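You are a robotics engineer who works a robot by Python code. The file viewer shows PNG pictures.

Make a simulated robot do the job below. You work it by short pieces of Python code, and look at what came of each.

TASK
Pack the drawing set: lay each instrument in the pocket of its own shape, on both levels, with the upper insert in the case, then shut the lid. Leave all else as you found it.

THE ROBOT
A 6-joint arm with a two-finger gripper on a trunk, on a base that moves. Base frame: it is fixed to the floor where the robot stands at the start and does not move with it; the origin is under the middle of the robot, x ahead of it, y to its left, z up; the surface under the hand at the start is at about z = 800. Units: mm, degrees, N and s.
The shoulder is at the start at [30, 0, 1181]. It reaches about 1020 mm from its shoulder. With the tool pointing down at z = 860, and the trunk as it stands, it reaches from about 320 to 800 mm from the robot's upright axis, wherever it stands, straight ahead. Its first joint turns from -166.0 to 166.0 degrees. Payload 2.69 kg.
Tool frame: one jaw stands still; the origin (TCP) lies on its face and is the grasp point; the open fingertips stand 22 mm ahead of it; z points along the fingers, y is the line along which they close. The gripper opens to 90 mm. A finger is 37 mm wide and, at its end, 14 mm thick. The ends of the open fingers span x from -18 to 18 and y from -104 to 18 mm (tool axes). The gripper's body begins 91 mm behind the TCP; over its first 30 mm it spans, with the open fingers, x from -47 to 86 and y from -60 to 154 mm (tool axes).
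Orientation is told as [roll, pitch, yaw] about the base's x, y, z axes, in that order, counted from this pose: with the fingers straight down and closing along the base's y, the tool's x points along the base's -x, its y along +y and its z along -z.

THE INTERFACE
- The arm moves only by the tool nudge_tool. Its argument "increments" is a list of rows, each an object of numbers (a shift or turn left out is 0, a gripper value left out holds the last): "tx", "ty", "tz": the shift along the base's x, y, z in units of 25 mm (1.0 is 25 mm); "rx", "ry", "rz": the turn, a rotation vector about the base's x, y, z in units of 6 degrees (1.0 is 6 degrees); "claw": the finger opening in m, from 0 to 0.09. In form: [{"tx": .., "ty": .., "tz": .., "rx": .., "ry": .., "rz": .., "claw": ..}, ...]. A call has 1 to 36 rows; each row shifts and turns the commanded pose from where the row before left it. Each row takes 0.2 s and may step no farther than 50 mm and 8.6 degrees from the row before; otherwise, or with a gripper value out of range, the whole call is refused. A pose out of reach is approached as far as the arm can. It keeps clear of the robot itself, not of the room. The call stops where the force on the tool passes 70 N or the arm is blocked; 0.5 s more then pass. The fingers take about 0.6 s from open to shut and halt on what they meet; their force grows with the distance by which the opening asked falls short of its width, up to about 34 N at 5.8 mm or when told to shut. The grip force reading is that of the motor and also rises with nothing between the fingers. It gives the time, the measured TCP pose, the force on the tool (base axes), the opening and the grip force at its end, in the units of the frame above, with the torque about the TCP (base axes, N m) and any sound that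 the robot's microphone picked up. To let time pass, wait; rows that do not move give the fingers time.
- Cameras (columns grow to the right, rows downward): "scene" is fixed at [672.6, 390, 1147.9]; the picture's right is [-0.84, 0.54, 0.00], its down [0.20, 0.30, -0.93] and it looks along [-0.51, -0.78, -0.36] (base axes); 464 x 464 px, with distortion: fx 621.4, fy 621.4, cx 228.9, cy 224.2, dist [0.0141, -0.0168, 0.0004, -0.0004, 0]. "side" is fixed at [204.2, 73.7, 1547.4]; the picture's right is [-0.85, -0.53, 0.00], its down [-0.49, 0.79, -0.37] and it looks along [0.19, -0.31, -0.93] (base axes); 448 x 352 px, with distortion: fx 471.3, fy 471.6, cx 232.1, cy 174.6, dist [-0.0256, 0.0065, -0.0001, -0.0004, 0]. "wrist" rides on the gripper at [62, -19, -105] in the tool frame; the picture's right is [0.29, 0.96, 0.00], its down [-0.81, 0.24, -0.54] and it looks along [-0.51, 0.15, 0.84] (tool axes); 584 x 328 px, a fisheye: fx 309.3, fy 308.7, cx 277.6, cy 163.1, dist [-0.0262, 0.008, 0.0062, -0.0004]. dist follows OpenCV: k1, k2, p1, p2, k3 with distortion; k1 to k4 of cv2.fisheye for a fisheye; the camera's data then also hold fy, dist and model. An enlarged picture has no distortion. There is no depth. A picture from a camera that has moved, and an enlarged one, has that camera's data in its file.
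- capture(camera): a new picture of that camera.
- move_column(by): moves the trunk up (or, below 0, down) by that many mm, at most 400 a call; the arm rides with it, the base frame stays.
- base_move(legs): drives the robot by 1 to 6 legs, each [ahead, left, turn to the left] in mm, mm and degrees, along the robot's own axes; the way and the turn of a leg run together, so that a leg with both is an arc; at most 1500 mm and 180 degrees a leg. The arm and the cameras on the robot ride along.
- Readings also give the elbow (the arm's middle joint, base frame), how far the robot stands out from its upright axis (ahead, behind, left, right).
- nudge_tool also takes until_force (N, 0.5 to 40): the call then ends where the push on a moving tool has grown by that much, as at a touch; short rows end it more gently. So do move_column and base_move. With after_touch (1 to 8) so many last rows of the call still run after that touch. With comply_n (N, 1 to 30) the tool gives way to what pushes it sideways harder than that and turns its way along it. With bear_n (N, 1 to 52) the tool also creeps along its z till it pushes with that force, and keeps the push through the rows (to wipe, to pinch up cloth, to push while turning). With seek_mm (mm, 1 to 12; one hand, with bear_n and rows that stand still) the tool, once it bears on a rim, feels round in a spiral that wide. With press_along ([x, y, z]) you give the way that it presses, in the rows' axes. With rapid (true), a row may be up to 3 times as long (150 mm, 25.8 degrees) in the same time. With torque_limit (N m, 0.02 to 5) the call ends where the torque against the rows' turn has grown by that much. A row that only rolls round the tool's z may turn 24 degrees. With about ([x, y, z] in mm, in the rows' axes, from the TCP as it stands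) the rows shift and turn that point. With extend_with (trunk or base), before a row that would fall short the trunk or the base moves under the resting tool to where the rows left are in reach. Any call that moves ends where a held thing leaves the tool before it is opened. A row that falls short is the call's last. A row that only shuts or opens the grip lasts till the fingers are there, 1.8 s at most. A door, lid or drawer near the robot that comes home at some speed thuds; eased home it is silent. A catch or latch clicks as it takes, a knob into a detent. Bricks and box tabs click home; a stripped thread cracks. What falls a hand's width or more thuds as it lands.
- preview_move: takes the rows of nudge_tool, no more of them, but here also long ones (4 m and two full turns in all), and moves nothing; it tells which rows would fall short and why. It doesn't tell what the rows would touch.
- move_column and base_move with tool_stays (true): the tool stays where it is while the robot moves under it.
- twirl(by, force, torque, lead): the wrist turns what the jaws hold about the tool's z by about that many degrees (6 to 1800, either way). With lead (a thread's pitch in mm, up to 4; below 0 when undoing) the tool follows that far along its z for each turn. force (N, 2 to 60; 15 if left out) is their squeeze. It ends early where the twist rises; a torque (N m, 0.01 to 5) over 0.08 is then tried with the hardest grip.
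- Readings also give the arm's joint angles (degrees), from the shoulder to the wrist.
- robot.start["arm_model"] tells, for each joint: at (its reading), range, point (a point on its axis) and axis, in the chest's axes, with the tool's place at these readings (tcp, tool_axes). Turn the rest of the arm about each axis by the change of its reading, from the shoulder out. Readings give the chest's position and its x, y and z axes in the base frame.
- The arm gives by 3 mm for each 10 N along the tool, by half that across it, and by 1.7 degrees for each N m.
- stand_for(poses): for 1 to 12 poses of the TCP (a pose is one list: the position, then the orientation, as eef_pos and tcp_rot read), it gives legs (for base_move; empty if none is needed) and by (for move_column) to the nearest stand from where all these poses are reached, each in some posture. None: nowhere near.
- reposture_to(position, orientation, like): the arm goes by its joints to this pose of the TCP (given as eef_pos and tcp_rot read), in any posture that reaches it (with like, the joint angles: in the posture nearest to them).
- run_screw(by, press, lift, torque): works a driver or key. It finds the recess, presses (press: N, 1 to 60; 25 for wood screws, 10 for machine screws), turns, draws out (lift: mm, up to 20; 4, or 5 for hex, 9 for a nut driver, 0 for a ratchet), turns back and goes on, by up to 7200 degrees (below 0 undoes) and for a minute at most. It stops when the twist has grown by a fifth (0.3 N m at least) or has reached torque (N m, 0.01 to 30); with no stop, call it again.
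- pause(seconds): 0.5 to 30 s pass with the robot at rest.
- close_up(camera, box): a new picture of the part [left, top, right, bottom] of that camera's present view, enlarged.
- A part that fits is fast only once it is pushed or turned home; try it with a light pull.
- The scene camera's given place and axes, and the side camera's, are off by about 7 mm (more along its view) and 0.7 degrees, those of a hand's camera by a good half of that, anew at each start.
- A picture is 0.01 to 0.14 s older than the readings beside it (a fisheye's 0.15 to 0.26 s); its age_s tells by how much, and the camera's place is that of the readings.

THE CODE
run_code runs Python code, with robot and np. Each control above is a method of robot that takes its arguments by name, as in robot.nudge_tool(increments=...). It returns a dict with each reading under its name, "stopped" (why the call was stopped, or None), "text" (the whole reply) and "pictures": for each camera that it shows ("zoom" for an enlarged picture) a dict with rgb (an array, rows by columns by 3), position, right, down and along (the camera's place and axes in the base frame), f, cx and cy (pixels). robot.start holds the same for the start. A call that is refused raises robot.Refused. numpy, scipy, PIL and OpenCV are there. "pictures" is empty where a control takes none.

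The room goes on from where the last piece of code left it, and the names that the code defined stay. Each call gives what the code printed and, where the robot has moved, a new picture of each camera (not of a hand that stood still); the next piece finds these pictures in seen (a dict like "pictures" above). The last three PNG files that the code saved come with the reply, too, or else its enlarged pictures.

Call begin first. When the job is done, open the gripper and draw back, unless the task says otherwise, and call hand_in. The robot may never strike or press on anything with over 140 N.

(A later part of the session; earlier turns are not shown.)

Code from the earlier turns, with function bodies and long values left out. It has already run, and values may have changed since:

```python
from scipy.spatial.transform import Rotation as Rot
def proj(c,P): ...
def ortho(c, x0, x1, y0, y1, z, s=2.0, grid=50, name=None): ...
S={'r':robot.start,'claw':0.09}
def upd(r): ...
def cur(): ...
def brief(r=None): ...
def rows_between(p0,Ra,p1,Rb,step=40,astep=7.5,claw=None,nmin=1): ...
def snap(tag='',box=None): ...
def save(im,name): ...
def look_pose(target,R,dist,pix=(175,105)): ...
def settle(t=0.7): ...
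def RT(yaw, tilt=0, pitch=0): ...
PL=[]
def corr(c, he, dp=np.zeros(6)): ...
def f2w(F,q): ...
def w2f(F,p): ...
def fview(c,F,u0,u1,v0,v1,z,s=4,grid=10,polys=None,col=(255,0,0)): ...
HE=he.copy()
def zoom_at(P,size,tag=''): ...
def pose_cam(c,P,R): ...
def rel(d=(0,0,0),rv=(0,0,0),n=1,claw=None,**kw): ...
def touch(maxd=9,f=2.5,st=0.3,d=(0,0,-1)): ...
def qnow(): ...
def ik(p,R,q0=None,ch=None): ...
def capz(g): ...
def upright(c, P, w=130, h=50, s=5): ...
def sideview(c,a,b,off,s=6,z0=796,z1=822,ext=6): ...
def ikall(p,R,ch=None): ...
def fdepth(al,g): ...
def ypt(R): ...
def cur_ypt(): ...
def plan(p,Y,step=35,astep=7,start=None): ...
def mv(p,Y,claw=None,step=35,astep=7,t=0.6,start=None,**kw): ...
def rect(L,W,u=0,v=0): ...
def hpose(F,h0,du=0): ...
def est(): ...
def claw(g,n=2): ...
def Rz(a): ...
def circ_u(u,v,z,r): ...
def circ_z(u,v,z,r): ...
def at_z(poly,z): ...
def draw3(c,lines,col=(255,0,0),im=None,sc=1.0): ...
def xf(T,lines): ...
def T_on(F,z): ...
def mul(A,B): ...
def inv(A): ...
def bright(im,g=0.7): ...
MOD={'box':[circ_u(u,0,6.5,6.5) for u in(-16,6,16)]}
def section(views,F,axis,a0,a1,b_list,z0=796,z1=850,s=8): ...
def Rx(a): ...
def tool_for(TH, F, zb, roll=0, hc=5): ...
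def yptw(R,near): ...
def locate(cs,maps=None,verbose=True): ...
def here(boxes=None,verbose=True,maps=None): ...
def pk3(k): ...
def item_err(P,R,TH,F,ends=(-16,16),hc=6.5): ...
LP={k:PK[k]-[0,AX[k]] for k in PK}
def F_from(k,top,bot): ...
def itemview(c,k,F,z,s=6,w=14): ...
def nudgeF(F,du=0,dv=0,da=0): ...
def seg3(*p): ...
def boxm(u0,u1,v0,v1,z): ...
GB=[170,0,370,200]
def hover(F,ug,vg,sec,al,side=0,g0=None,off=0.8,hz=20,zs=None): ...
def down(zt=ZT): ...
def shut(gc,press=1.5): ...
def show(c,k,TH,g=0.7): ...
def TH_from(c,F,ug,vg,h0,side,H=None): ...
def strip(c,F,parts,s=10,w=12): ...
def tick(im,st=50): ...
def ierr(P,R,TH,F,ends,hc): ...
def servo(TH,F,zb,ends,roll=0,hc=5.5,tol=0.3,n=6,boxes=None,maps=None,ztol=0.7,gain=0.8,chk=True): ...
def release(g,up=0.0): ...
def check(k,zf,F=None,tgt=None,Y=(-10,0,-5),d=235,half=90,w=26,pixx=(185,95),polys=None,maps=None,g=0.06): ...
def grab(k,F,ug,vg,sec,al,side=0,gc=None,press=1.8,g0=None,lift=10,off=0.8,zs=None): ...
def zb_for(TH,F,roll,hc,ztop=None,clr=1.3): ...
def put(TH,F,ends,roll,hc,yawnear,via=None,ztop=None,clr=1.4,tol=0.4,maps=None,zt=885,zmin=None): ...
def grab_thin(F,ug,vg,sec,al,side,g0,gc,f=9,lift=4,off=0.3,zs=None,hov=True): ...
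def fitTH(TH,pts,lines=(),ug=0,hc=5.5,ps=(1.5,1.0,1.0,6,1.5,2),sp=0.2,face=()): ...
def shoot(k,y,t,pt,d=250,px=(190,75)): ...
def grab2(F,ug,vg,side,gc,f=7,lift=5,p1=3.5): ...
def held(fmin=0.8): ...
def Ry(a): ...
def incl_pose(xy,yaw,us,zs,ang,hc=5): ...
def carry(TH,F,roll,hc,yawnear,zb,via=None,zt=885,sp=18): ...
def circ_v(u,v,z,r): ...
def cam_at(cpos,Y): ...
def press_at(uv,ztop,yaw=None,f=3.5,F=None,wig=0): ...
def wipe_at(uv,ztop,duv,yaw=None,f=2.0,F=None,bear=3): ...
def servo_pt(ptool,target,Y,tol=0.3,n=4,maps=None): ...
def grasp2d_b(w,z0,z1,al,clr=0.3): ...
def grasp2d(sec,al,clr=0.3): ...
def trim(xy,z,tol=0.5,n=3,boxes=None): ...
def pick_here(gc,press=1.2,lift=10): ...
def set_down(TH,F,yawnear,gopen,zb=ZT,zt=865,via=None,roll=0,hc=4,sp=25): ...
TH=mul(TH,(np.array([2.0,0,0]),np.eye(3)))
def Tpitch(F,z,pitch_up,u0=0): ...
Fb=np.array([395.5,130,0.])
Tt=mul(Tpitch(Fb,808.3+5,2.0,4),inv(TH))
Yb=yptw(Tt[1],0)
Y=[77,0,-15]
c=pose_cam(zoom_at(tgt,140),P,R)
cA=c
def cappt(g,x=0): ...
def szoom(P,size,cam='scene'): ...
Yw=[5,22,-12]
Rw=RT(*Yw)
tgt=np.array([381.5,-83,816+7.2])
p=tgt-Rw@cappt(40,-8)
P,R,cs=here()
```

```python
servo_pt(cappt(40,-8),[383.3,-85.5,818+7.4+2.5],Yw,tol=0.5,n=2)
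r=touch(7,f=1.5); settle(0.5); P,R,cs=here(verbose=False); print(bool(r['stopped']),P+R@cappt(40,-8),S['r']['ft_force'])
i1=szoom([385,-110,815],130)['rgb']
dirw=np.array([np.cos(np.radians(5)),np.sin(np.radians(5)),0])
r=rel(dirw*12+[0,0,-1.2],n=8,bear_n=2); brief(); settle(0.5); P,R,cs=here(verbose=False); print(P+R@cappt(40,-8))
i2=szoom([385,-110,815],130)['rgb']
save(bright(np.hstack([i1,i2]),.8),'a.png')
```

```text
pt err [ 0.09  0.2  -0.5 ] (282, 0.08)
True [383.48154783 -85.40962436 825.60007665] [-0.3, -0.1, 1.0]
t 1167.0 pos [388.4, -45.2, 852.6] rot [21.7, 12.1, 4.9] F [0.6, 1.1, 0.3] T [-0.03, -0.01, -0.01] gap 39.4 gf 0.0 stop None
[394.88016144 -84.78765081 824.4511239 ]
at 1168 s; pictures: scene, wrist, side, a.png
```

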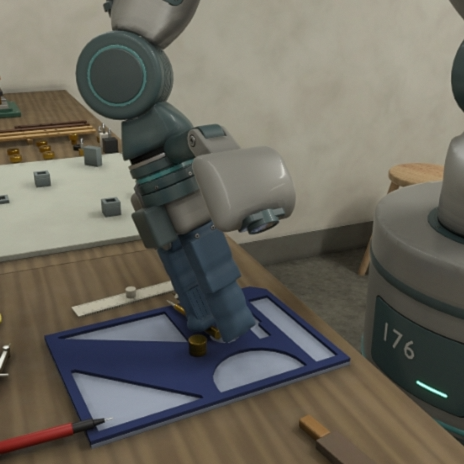

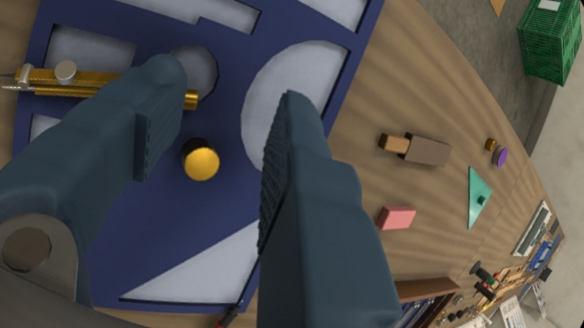

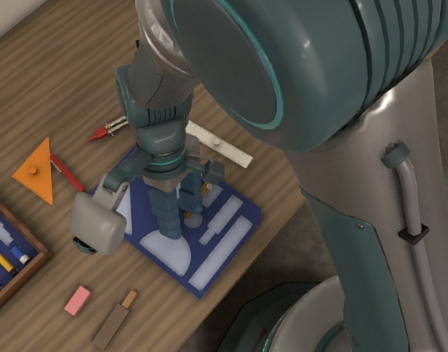

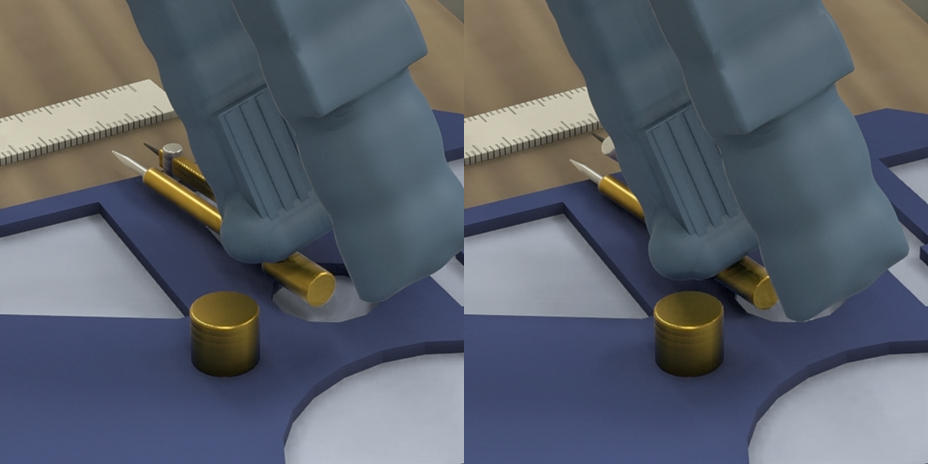

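```python
r=rel(dirw*14+[0,0,-1.5],n=9,bear_n=2); brief(); settle(0.5); P,R,cs=here(verbose=False); print(P+R@cappt(40,-8))
i2=szoom([385,-110,815],130)['rgb']
c=zoom_at([392,-125,815],110)
save(bright(i2,.8),'a.png'); save(bright(c['rgb'],.7),'b.png')
```

```text
t 1169.7 pos [402.5, -42.9, 850.2] rot [21.7, 12.0, 4.9] F [0.1, 0.8, 3.1] T [-0.08, -0.02, 0.01] gap 39.3 gf 0.1 stop None
[408.40102268 -83.55726098 822.32291916]
at 1170 s; pictures: scene, wrist, side, a.png, b.png
```

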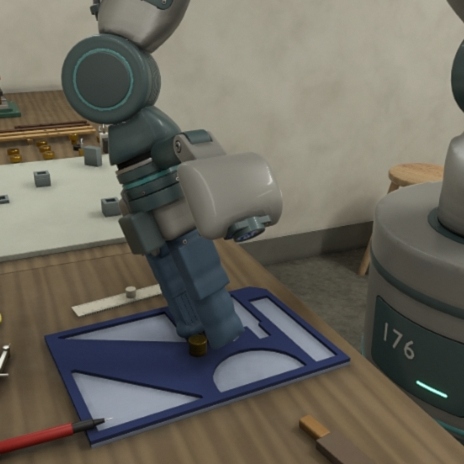

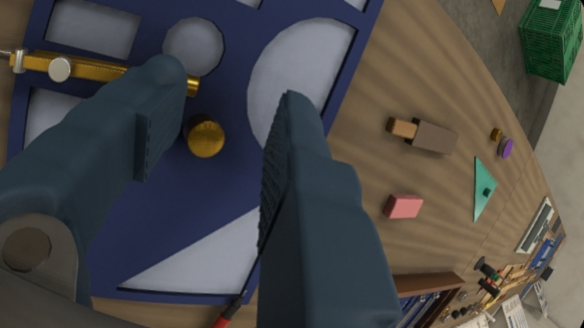

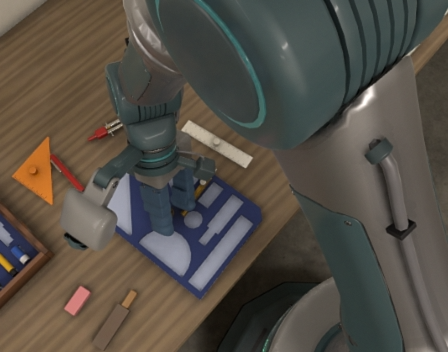

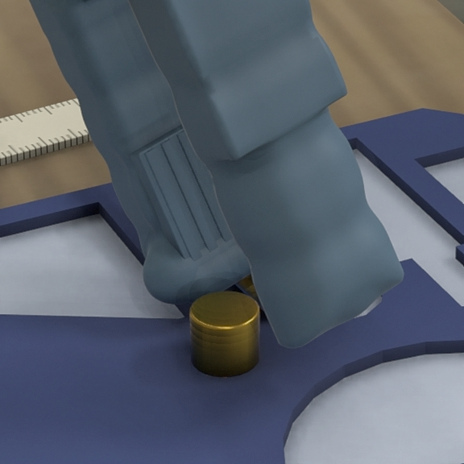

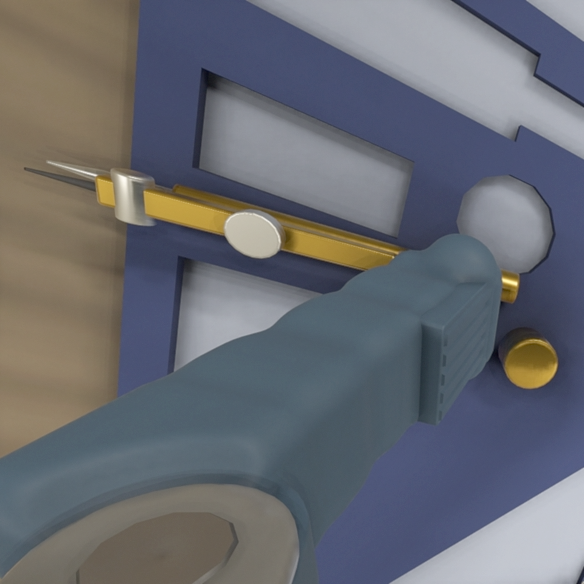

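```python
r=rel(dirw*8+[0,0,-0.9],n=6,bear_n=2); brief(); settle(0.5); P,R,cs=here(verbose=False); print(P+R@cappt(40,-8))
c=zoom_at([398,-125,815],110); save(bright(c['rgb'],.7),'b.png')
```

```text
t 1171.7 pos [410.1, -44.3, 849.8] rot [21.7, 12.0, 4.9] F [0.5, 0.7, 2.7] T [-0.04, 0.0, 0.02] gap 39.3 gf 0.0 stop None
[415.65070518 -83.05653851 821.39944905]
at 1172 s; pictures: scene, wrist, side, b.png
```

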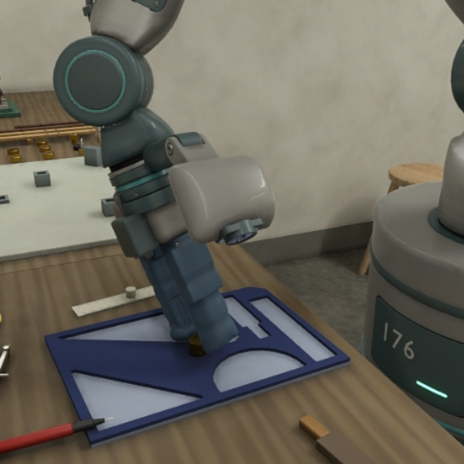

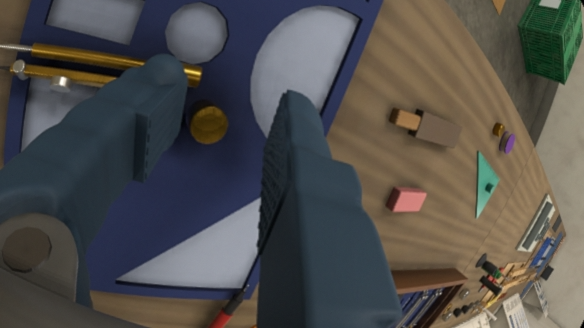

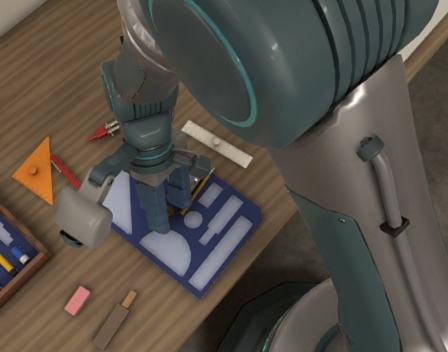

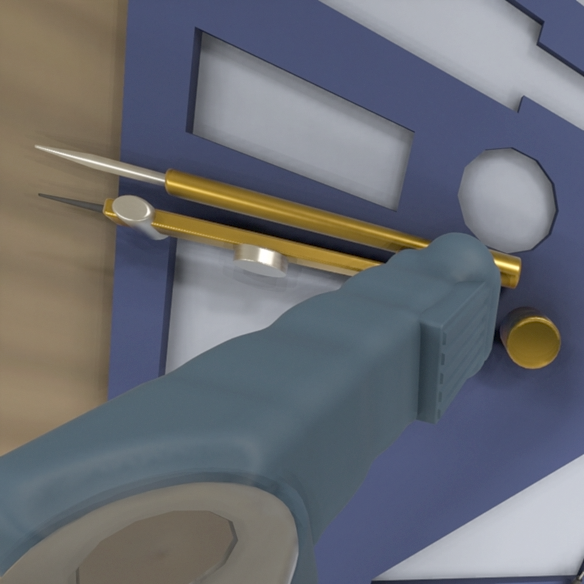

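```python
rel((0,0,8),n=4); rel((0,0,50),n=3); settle(0.4)
tgt=[400,-120,812]
Y=[60,0,-20]; p=look_pose(tgt,RT(*Y),210,(190,100)); print(p); mv(p,Y,claw=0.07)
P,R,cs=here(); c=pose_cam(zoom_at(tgt,150),P,R); cA=c; print(c['position'])
save(ortho(dict(c,rgb=bright(c['rgb'],.8)),345,450,-185,-45,813,s=7,grid=10),'b.png')
print({k:np.round(v,1).tolist() for k,v in PL.items()})
```

```text
Traceback (most recent call last):
  File "code120", line 1, in <module>
    rel((0,0,8),n=4); rel((0,0,50),n=3); settle(0.4)
                                         ~~~~~~^^^^^
  File "code10", line 10, in settle
    def settle(t=0.7): return upd(robot.pause(seconds=t))
                                  ~~~~~~~~~~~^^^^^^^^^^^
Refused: 0.4 is not a number from 0.5 to 30
at 1175 s; pictures: scene, wrist, side
```

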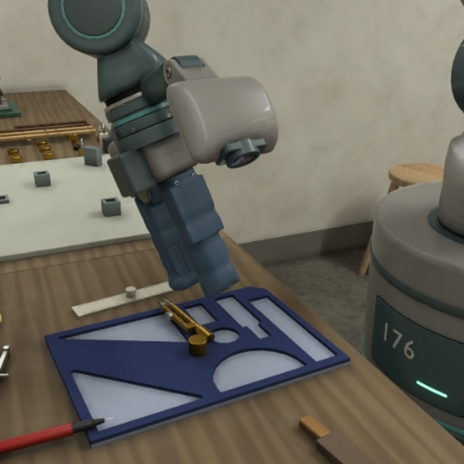

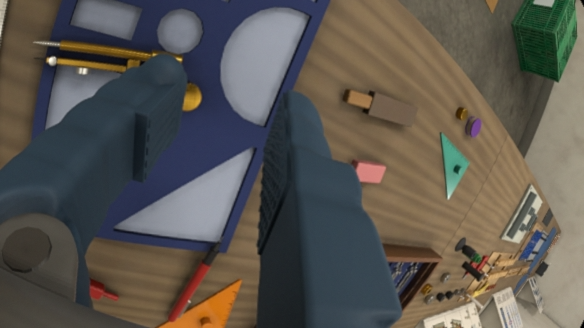

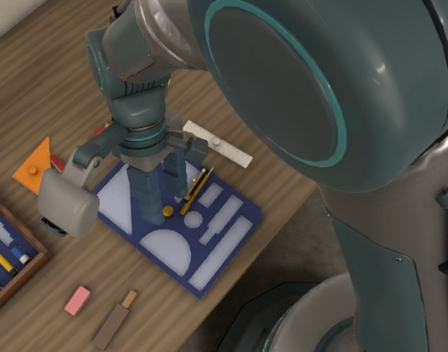

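```python
tgt=[400,-120,812]
Y=[60,0,-22]; p=look_pose(tgt,RT(*Y),210,(190,100)); print(p); mv(p,Y,claw=0.07)
P,R,cs=here(); c=pose_cam(zoom_at(tgt,150),P,R); cA=c; print(c['position'])
save(ortho(dict(c,rgb=bright(c['rgb'],.8)),345,450,-185,-45,813,s=7,grid=10),'b.png')
print({k:np.round(v,1).tolist() for k,v in PL.items()})
```

```text
[358.62713767 -82.82533083 898.61968203]
loc [359.19 -86.12 898.67] [ 59.88  -0.22 -21.76] d [ 0.54 -0.74  0.5  -0.04 -0.02 -0.01] sd [0.1  0.17 0.1 ] n 272 res 0.12
[ 365.27072243 -104.96169222 1020.24959231]
Traceback (most recent call last):
  File "code121", line 5, in <module>
    print({k:np.round(v,1).tolist() for k,v in PL.items()})
                                               ^^^^^^^^
AttributeError: 'list' object has no attribute 'items'
at 1178 s; pictures: scene, wrist, side, b.png
```

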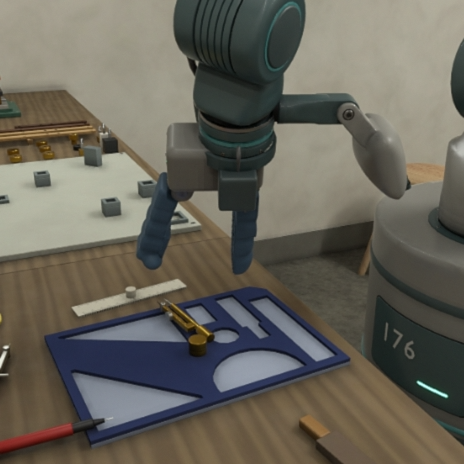

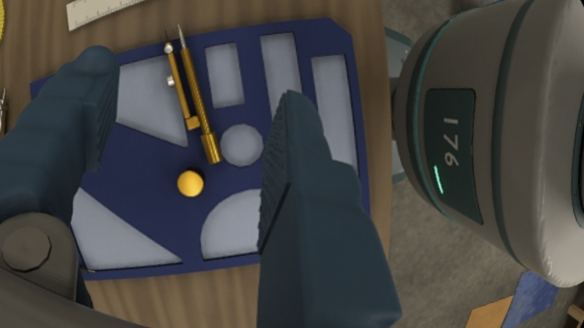

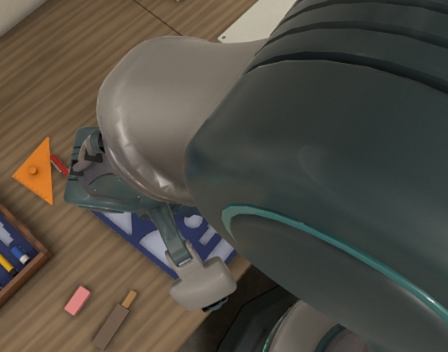

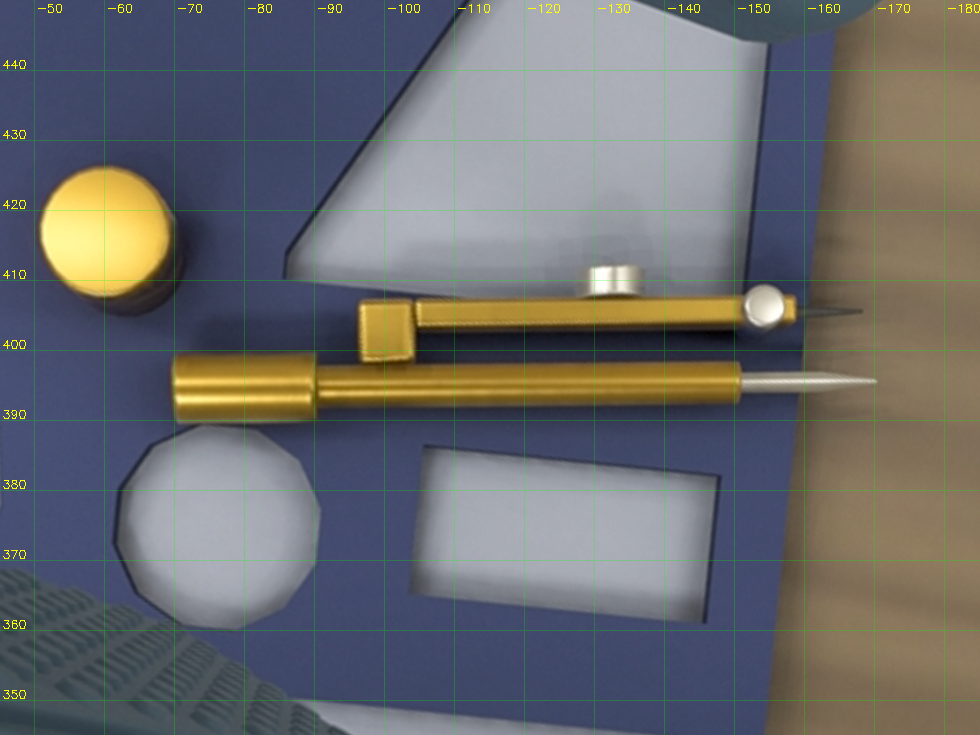

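```python
cc=dict(cA,rgb=bright(cA['rgb'],.8))
FS=np.array([384.3,-131,84.0])
save(fview(cc,FS,-45,70,-45,30,808.1,8,5),'b.png')
Ys=[84,13,0]; Rs=RT(*Ys); tip=np.array([0,0,22.])
tg=np.array([*f2w(FS,[6,1.4]),804.1+4.2])
mv(tg-Rs@tip+[0,0,30],Ys,claw=0.029); mv(tg-Rs@tip+[0,0,13],Ys,step=8)
P,R=servo_pt(tip,tg+[0,0,12],Ys,tol=0.35,n=3); print(w2f(FS,(P+R@cappt(29))[:2]),(P+R@cappt(29))[2]-7.4,ypt(R))
save(bright(snap('',GB)['rgb'],.7),'a.png')
```

```text
pt err [-0.47  0.32 -0.83] (361, 0.1)
[  6.27565886 -35.97692629] 816.2836834156558 [ 8.40122759e+01  1.28233410e+01 -1.67186228e-02]
at 1186 s; pictures: scene, wrist, side, b.png, a.png
```

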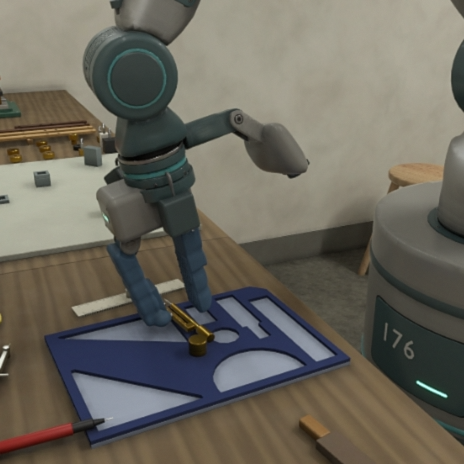

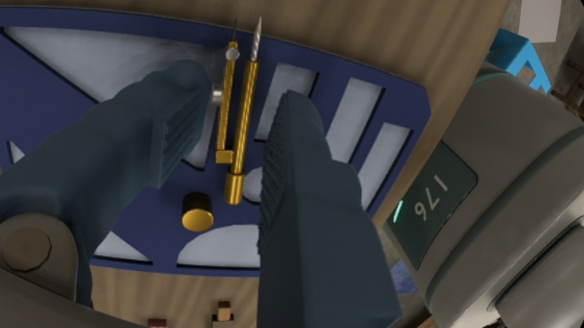

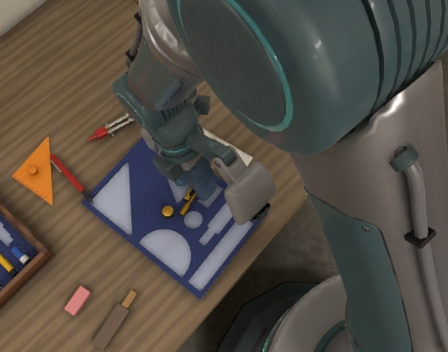

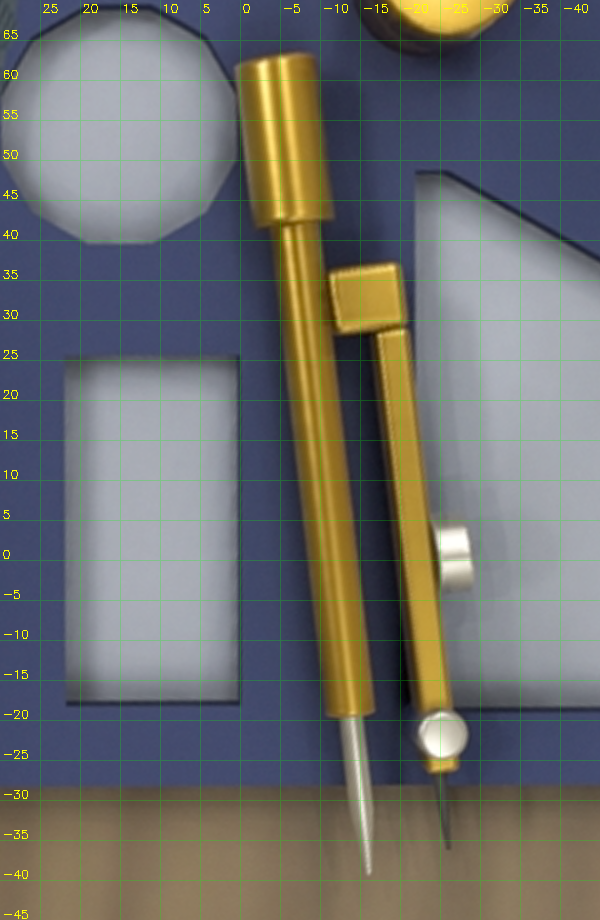

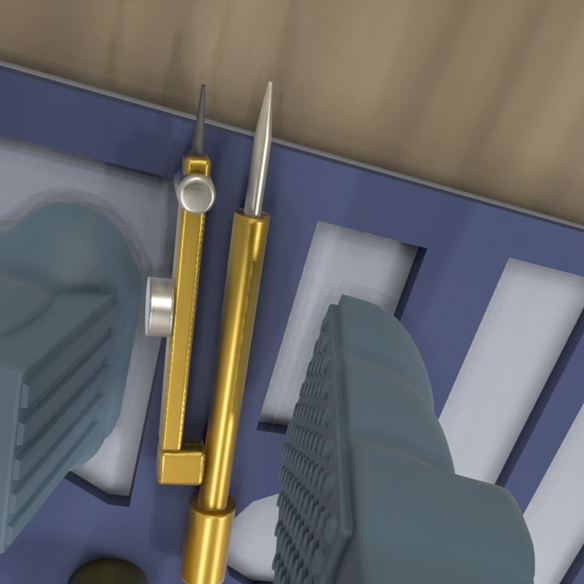

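```python
r=rel((0,0,-10.8),n=9,until_force=3); print(r['stopped']); settle(0.5)
P,R,cs=here(verbose=False); print(w2f(FS,(P+R@tip)[:2]),(P+R@tip)[2],(P+R@cappt(29))[2]-7.4)
r=upd(robot.nudge_tool(increments=[{'claw':0.026},{},{'claw':0.023},{},{'claw':0.020},{},{}])); brief()
r=touch(6,f=1.8); settle(0.5); P,R,cs=here(verbose=False); print(bool(r['stopped']),w2f(FS,(P+R@tip)[:2]),(P+R@tip)[2],(P+R@cappt(20))[2]-7.4,S['r']['ft_force'])
save(bright(snap('',GB)['rgb'],.7),'a.png')
```

```text
None
[5.99580198 1.36676967] 809.6301592320046 806.4509286192546
t 1190.6 pos [387.5, -124.5, 829.9] rot [12.9, 0.1, 84.2] F [0.0, 0.4, -0.1] T [-0.02, -0.02, 0.0] gap 20.0 gf 0.2 stop None
True [5.77567884 1.02530648] 804.7242005431859 805.1704048745919 [-0.6, -0.4, 0.1]
at 1195 s; pictures: scene, wrist, side, a.png
```

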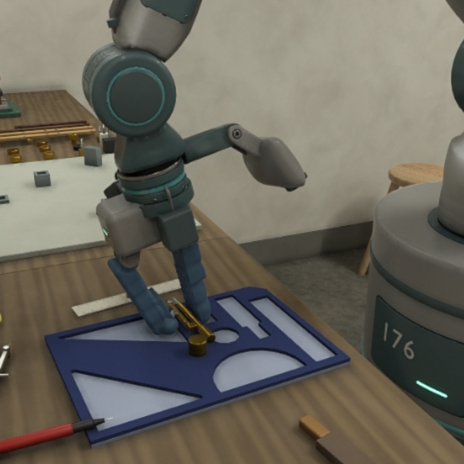

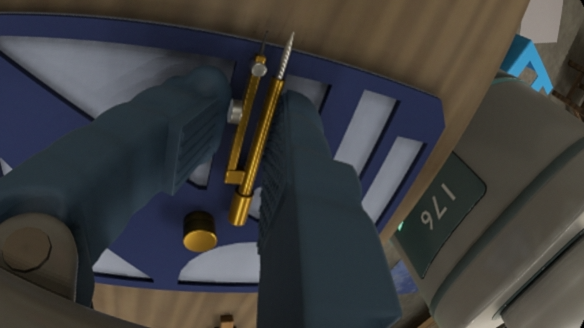

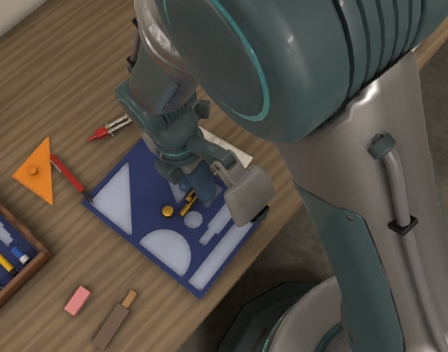

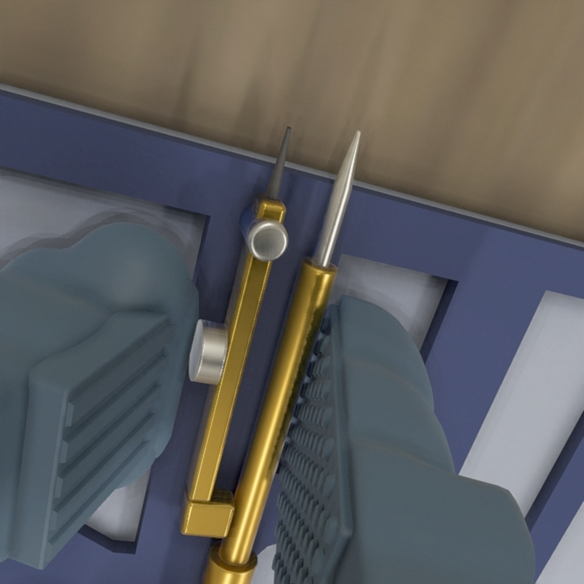

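```python
r=claw(15.3,n=4); brief()
P,R,cs=here(verbose=False); c1=pose_cam(snap('',GB),P,R); print(w2f(FS,(P+R@tip)[:2]),(P+R@tip)[2])
Fi=nudgeF(FS,-4.5,-4.2); TH=mul(inv((P,R)),T_on(Fi,808.1))
r=rel((0,0,9),n=5); print(r['stopped']); settle(0.5); brief()
c2=corr(snap('',GB),HE)
save(np.hstack([show(c1,'drop',TH),show(c2,'drop',TH)]),'a.png')
```

```text
t 1196.5 pos [388.5, -125.2, 826.6] rot [12.5, 0.1, 84.1] F [0.3, 0.7, 2.1] T [0.0, 0.0, 0.02] gap 18.0 gf 13.1 stop None
[5.80282768 0.62699365] 805.366657686953
None
t 1198.5 pos [388.8, -124.6, 834.9] rot [12.6, 0.1, 84.1] F [-0.1, -0.9, -0.3] T [-0.01, 0.01, -0.02] gap 18.0 gf 13.2 stop None
at 1199 s; pictures: scene, wrist, side, a.png
```

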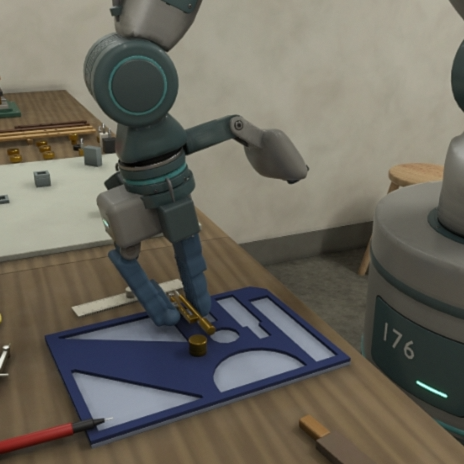

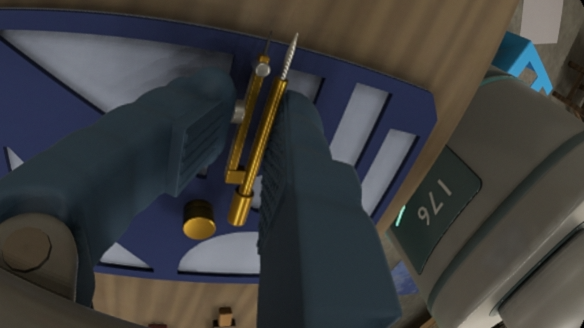

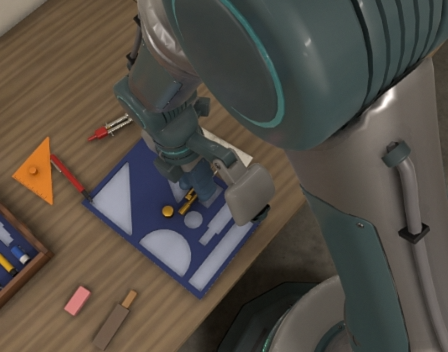

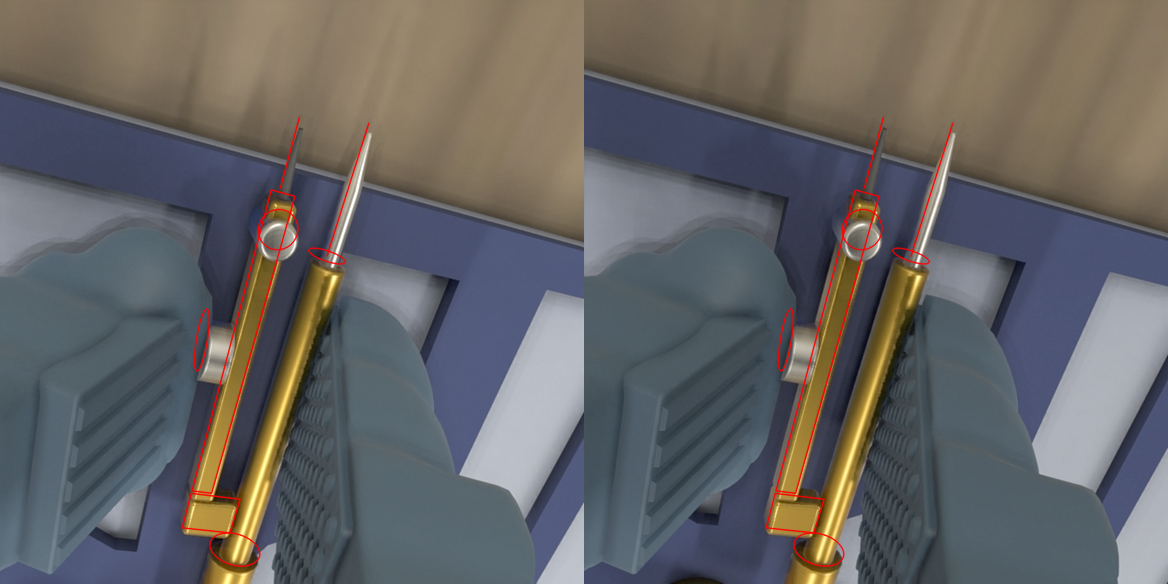

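```python
def mvs(pts,Ys,vmax=12,amax=4,t=0.5,ramp=3,**kw):
    """eased move through way points; vmax mm/row, amax deg/row"""
    p0,Ra=cur(); Y0=cur_ypt(); K=np.array([np.r_[p0,Y0]]+[np.r_[p,list(Y)+[0]*(3-len(Y))] for p,Y in zip(pts,Ys)],float)
    L=np.array([max(np.linalg.norm(d[:3])/vmax,np.linalg.norm(d[3:])/amax,1e-3) for d in np.diff(K,axis=0)]); cum=np.r_[0,np.cumsum(L)]
    n=int(np.ceil(cum[-1]))+ramp; w=np.minimum(1,np.minimum(np.arange(1,n+1),np.arange(n,0,-1))/(ramp+1)); s=np.cumsum(w)/w.sum()*cum[-1]
    X=np.stack([np.interp(s,cum,K[:,i]) for i in range(6)],1); rows=[]; pp,Rp=p0,Ra; Q=[qnow()]
    for x in X:
        R=RT(*x[3:]); rows+=rows_between(np.zeros(3),Rp,x[:3]-pp,R,50,8.6); pp,Rp=x[:3],R
        q,e=ik(x[:3],R,Q[-1]); Q.append(q)
        if e>3: raise RuntimeError(f'NOT MOVED: out of reach {np.round(x)} {np.round(q)}')
    if np.abs(np.diff(Q,axis=0)).max()>25: raise RuntimeError('NOT MOVED: wrist swings fast')
    for i in range(0,len(rows),36):
        tx=robot.preview_move(increments=rows[i:i+36])['text']
        if 'would fall short' in tx: raise RuntimeError('NOT MOVED: '+tx)
        r=upd(robot.nudge_tool(increments=rows[i:i+36],**kw))
        if r['stopped']: brief(); break
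    S['stop']=r['stopped']
    for l in r['text'].split('\n'):
        if 'sound' in l.lower() or 'heard' in l.lower(): print('>>',l)
    if t: settle(t)
    return r['stopped']
TH=mul(TH,(np.array([1.7,0,0]),np.eye(3))); S['gheld']=S['r']['finger_gap']; S['stop']=None
Fb=np.array([396,130,0.]); Tt=mul(T_on(Fb,808.3+3+4),inv(TH)); Yb=yptw(Tt[1],0); print(Tt[0],Yb)
p0=cur()[0]
mvs([[p0[0],p0[1],850],[*Tt[0][:2],850],Tt[0]],[cur_ypt(),Yb,Yb]); held(); brief()
c=corr(snap('',GB),HE); save(show(c,'drop',TH),'a.png')
```

```text
[404.63902347 130.04301063 834.04018083] [ 0.09501716 12.55966737 -0.07540922]
t 1205.4 pos [402.7, 129.7, 833.7] rot [12.9, 0.7, 0.2] F [-0.1, 0.1, -0.4] T [-0.01, -0.01, 0.0] gap 18.0 gf 12.9 stop None
at 1205 s; pictures: scene, wrist, side, a.png
```

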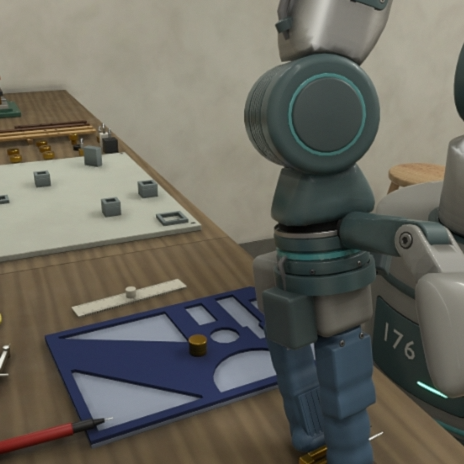

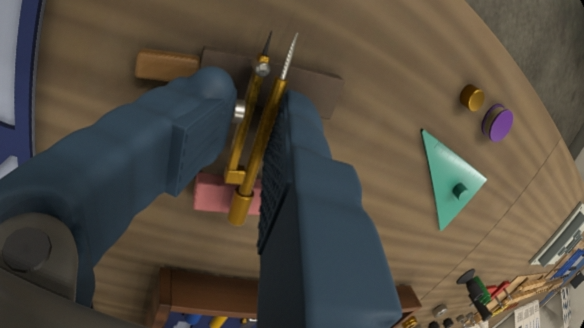

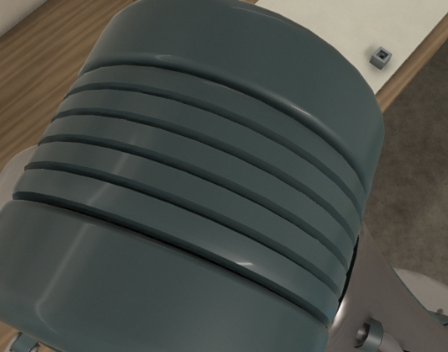

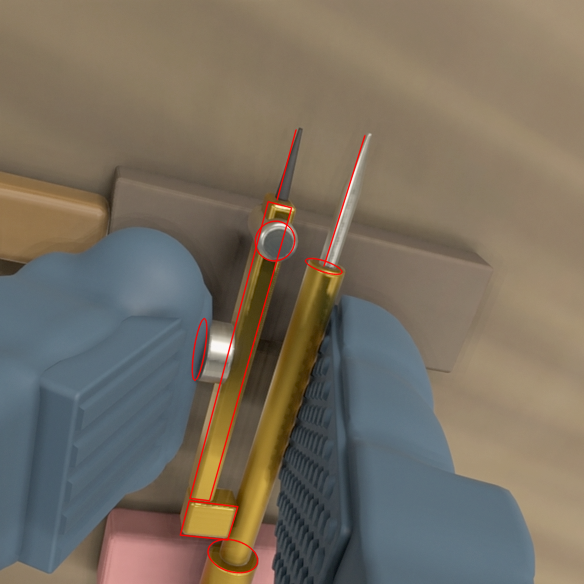

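```python
rel((2,0,0),n=1); r=touch(7,f=1.8,st=0.4); settle(0.5); brief(); S['gheld']=None
release(23,0.5); rel((0,0,6),n=3); rel((0,0,45),n=2); settle(0.5)
tgt=[415,128,812]
mv([420,130,900],[90,0,0],astep=8,t=0)
Y=[170,0,-18]; p=look_pose(tgt,RT(*Y),190,(195,100)); print(p); mv(p,Y,claw=0.06,astep=8)
P,R,cs=here(); c=pose_cam(zoom_at(tgt,125),P,R); cA=c; print(c['position'])
c=dict(c,rgb=bright(c['rgb'],.8))
save(fview(c,Fb,-40,80,-30,30,814.3,8,10,[LP['drop']],(0,255,255)),'b.png')
save(draw3(c,xf(Tpitch(Fb,808.3,2,-10),MOD['drop'])),'a.png')
```

```text
t 1209.2 pos [404.4, 128.6, 829.8] rot [12.9, 0.7, 0.2] F [0.0, 0.5, -0.2] T [-0.02, 0.0, -0.02] gap 18.0 gf 12.4 stop None
t 1210.2 pos [404.5, 128.5, 832.5] rot [12.5, 0.3, 0.2] F [0.1, 0.6, 2.4] T [-0.06, 0.05, -0.03] gap 22.0 gf 0.0 stop None
[398.65033976  82.07094605 880.16117965]
loc [399.25  79.66 879.9 ] [ 1.6977e+02  6.0000e-02 -1.8100e+01] d [ 1.04  0.04 -0.29  0.   -0.01  0.12] sd [0.18 0.15 0.31] n 130 res 0.07
[ 422.62178796   90.93674381 1000.31292509]
at 1220 s; pictures: scene, wrist, side, b.png, a.png
```

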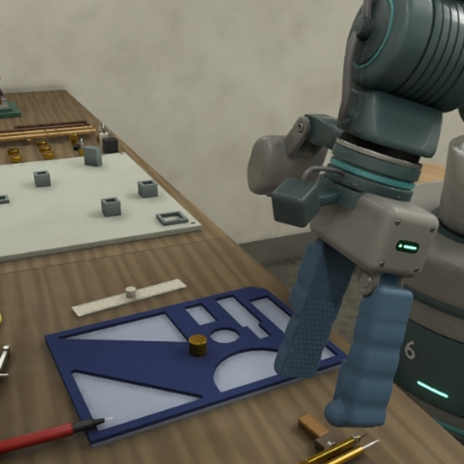

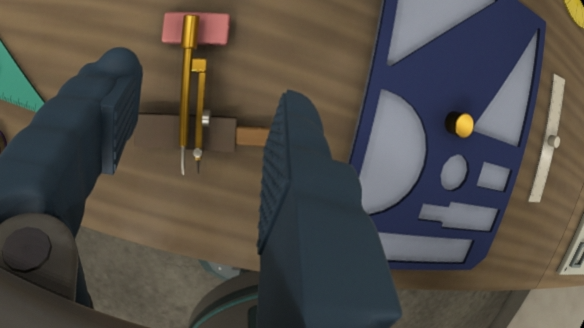

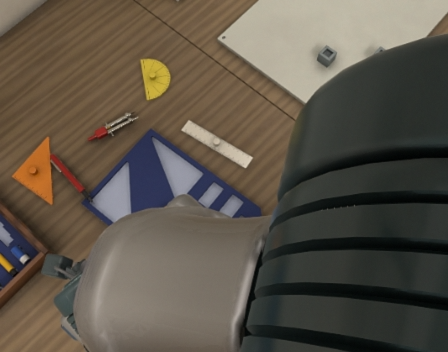

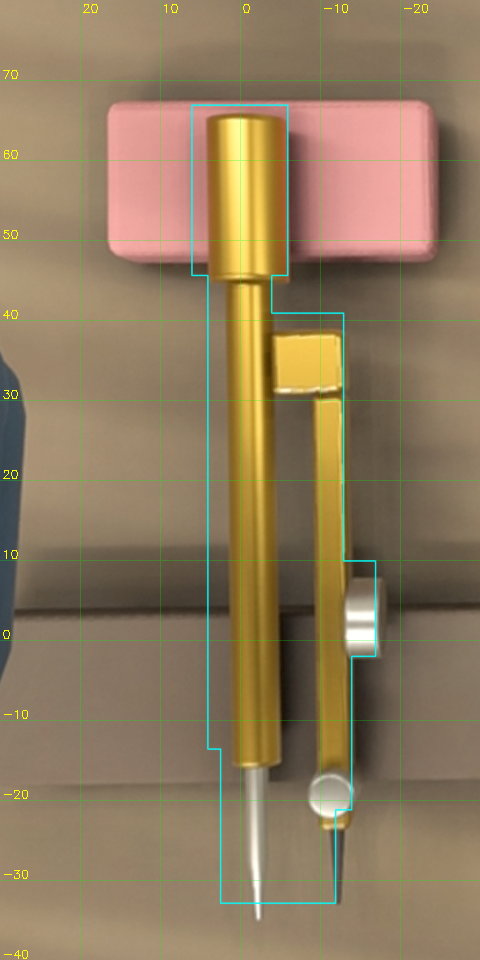

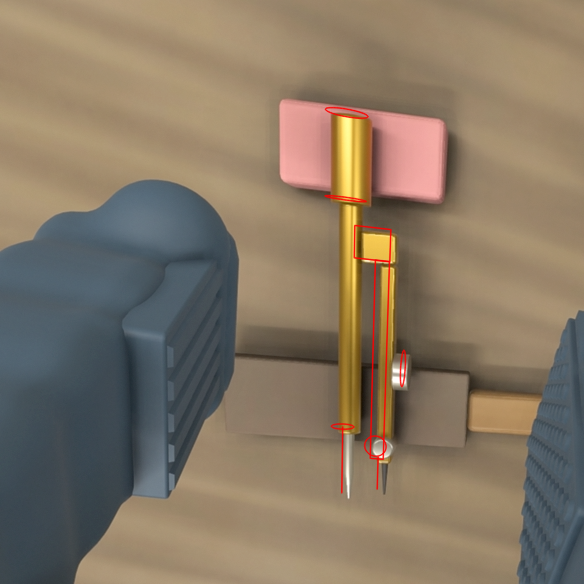

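```python
def gtab(al,dz,rc,fv,fz,rf=0):
    # capsule centre dz below the axis of a round part (radius rc); fixed face touches point/circle (fv,fz,rf) rel. to that axis
    c,s=np.cos(np.radians(al)),np.sin(np.radians(al)); R_=7+rc; cv=np.sqrt(R_**2-dz**2); C=np.array([cv,-dz])
    n=np.array([c,-s]); Pf=np.array([fv,fz])-rf*n; g=(C-Pf)@n-7
    a,b=fdepth(al,g); low=dz+7.4+max(0,a-b); Pm=C*rc/R_
    ln=np.degrees(np.arctan2(Pf[1]-Pm[1],Pm[0]-Pf[0])); be=np.degrees(np.arcsin(dz/R_))
    return dict(g=g,low=low,off_f=al-ln,off_m=ln-be,dtip=a-b)
for name,(fv,fz) in dict(leg=(-11.9,3.0),knob=(-16,5)).items():
    for dz in (0.5,1.5,2.5,3.5):
        print(name,dz,[(al,{k:round(float(v),1) for k,v in gtab(al,dz,3,fv,fz).items()}) for al in (16,20,24)])
for dz in (0,1,2,3,4):
    print('pen',dz,[(al,{k:round(float(v),1) for k,v in gtab(al,dz,4.75,0,0,4.75).items()}) for al in (12,20,28)])
```

```text
leg 0.5 [(16, {'g': 15.0, 'low': 9.5, 'off_f': 4.1, 'off_m': 9.1, 'dtip': 1.6}), (20, {'g': 14.8, 'low': 7.9, 'off_f': 8.1, 'off_m': 9.1, 'dtip': -0.1}), (24, {'g': 14.4, 'low': 7.9, 'off_f': 12.1, 'off_m': 9.1, 'dtip': -2.1})]
leg 1.5 [(16, {'g': 15.2, 'low': 10.4, 'off_f': 2.9, 'off_m': 4.4, 'dtip': 1.5}), (20, {'g': 15.0, 'low': 8.9, 'off_f': 6.9, 'off_m': 4.4, 'dtip': -0.2}), (24, {'g': 14.7, 'low': 8.9, 'off_f': 10.9, 'off_m': 4.4, 'dtip': -2.3})]
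leg 2.5 [(16, {'g': 15.3, 'low': 11.3, 'off_f': 1.8, 'off_m': -0.3, 'dtip': 1.4}), (20, {'g': 15.2, 'low': 9.9, 'off_f': 5.8, 'off_m': -0.3, 'dtip': -0.3}), (24, {'g': 15.0, 'low': 9.9, 'off_f': 9.8, 'off_m': -0.3, 'dtip': -2.4})]
leg 3.5 [(16, {'g': 15.2, 'low': 12.3, 'off_f': 0.6, 'off_m': -5.1, 'dtip': 1.4}), (20, {'g': 15.2, 'low': 10.9, 'off_f': 4.6, 'off_m': -5.1, 'dtip': -0.3}), (24, {'g': 15.1, 'low': 10.9, 'off_f': 8.6, 'off_m': -5.1, 'dtip': -2.4})]
knob 0.5 [(16, {'g': 19.5, 'low': 7.9, 'off_f': 0.8, 'off_m': 12.3, 'dtip': -0.9}), (20, {'g': 19.3, 'low': 7.9, 'off_f': 4.8, 'off_m': 12.3, 'dtip': -2.8}), (24, {'g': 19.0, 'low': 7.9, 'off_f': 8.8, 'off_m': 12.3, 'dtip': -4.7})]
knob 1.5 [(16, {'g': 19.7, 'low': 8.9, 'off_f': -0.0, 'off_m': 7.4, 'dtip': -0.9}), (20, {'g': 19.5, 'low': 8.9, 'off_f': 4.0, 'off_m': 7.4, 'dtip': -3.0}), (24, {'g': 19.3, 'low': 8.9, 'off_f': 8.0, 'off_m': 7.4, 'dtip': -4.9})]
knob 2.5 [(16, {'g': 19.8, 'low': 9.9, 'off_f': -0.9, 'off_m': 2.4, 'dtip': -1.0}), (20, {'g': 19.7, 'low': 9.9, 'off_f': 3.1, 'off_m': 2.4, 'dtip': -3.0}), (24, {'g': 19.5, 'low': 9.9, 'off_f': 7.1, 'off_m': 2.4, 'dtip': -5.0})]
knob 3.5 [(16, {'g': 19.7, 'low': 10.9, 'off_f': -1.8, 'off_m': -2.7, 'dtip': -1.0}), (20, {'g': 19.7, 'low': 10.9, 'off_f': 2.2, 'off_m': -2.7, 'dtip': -3.1}), (24, {'g': 19.6, 'low': 10.9, 'off_f': 6.2, 'off_m': -2.7, 'dtip': -5.1})]
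pen 0 [(12, {'g': 9.2, 'low': 13.8, 'off_f': 6.0, 'off_m': 6.0, 'dtip': 6.4}), (20, {'g': 8.8, 'low': 11.0, 'off_f': 10.0, 'off_m': 10.0, 'dtip': 3.6}), (28, {'g': 8.1, 'low': 7.4, 'off_f': 14.0, 'off_m': 14.0, 'dtip': -0.7})]
pen 1 [(12, {'g': 9.4, 'low': 14.7, 'off_f': 3.6, 'off_m': 3.6, 'dtip': 6.3}), (20, {'g': 9.1, 'low': 11.8, 'off_f': 7.6, 'off_m': 7.6, 'dtip': 3.4}), (28, {'g': 8.6, 'low': 8.4, 'off_f': 11.6, 'off_m': 11.6, 'dtip': -0.9})]
pen 2 [(12, {'g': 9.5, 'low': 15.7, 'off_f': 1.1, 'off_m': 1.1, 'dtip': 6.3}), (20, {'g': 9.3, 'low': 12.7, 'off_f': 5.1, 'off_m': 5.1, 'dtip': 3.3}), (28, {'g': 8.9, 'low': 9.4, 'off_f': 9.1, 'off_m': 9.1, 'dtip': -1.2})]
pen 3 [(12, {'g': 9.5, 'low': 16.7, 'off_f': -1.4, 'off_m': -1.4, 'dtip': 6.3}), (20, {'g': 9.5, 'low': 13.6, 'off_f': 2.6, 'off_m': 2.6, 'dtip': 3.2}), (28, {'g': 9.2, 'low': 10.4, 'off_f': 6.6, 'off_m': 6.6, 'dtip': -1.4})]
pen 4 [(12, {'g': 9.4, 'low': 17.8, 'off_f': -4.0, 'off_m': -4.0, 'dtip': 6.4}), (20, {'g': 9.5, 'low': 14.6, 'off_f': 0.0, 'off_m': 0.0, 'dtip': 3.2}), (28, {'g': 9.4, 'low': 11.4, 'off_f': 4.0, 'off_m': 4.0, 'dtip': -1.5})]
at 1220 s; pictures: none, as the robot has not moved
```

```python
Fi=nudgeF(Fb,-1.3,-1.65,0.9); Yg=[180.9,19,-3]; Rg=RT(*Yg)
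Cg=np.array([*f2w(Fi,[26.9,9.65-0.5]),811.3]); pg=Cg-Rg@cappt(15.3); print(pg, pg+Rg@tip)
mv(pg+[0,0,45],Yg,claw=0.020); mv(pg+[0,0,17],Yg,step=8)
P,R=servo_pt(np.zeros(3),pg+[0,0,17],Yg,tol=0.35,n=3); print(ypt(R),S['nloc'])
c=pose_cam(snap('',GB),P,R); save(draw3(dict(c,rgb=bright(c['rgb'],.7)),xf(Tpitch(Fi,810.3,3,49.6),MOD['drop'])),'a.png')
```

```text
[421.05271085 118.92402128 824.63002594] [422.25374181 111.77950546 803.85712489]
  pt err [-0.48 -0.05  0.79] (191, 0.1)
[-178.95496432   18.84925669   -2.90924107] (191, 0.1)
at 1227 s; pictures: scene, wrist, side, a.png
```

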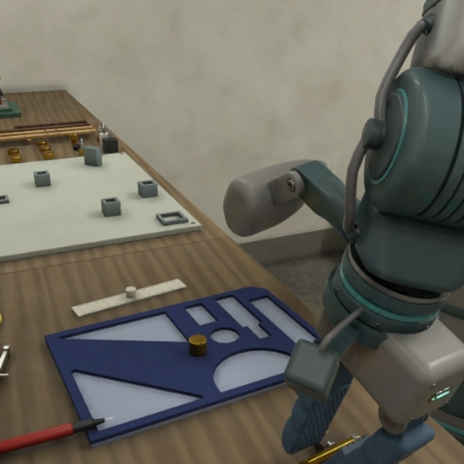

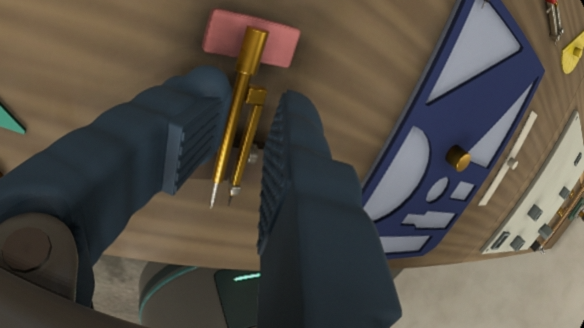

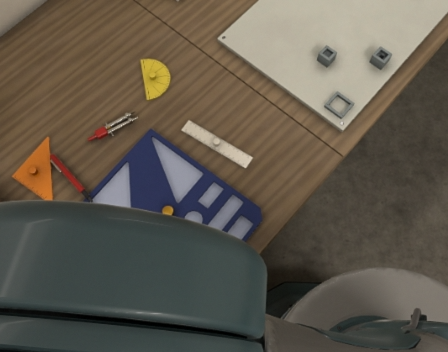

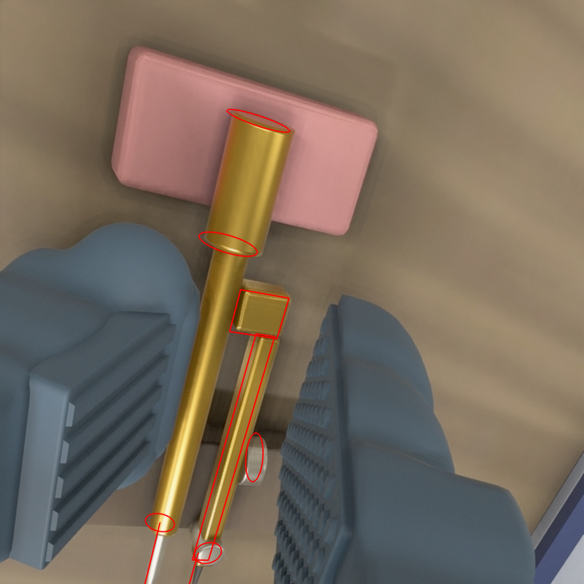

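```python
r=rel((0.4,0,-17.6),n=16,until_force=2.5); print(r['stopped']); settle(0.5)
P,R,cs=here(verbose=False); print(np.round(P-pg,2),S['nloc'],S['r']['ft_force'])
c=pose_cam(snap('',GB),P,R); save(draw3(dict(c,rgb=bright(c['rgb'],.7)),xf(Tpitch(Fi,810.3,3,49.6),MOD['drop'])),'a.png')
```

```text
None
[-0.8  -0.43  0.71] (159, 0.11) [-0.3, 0.3, 0.4]
at 1231 s; pictures: scene, wrist, side, a.png
```

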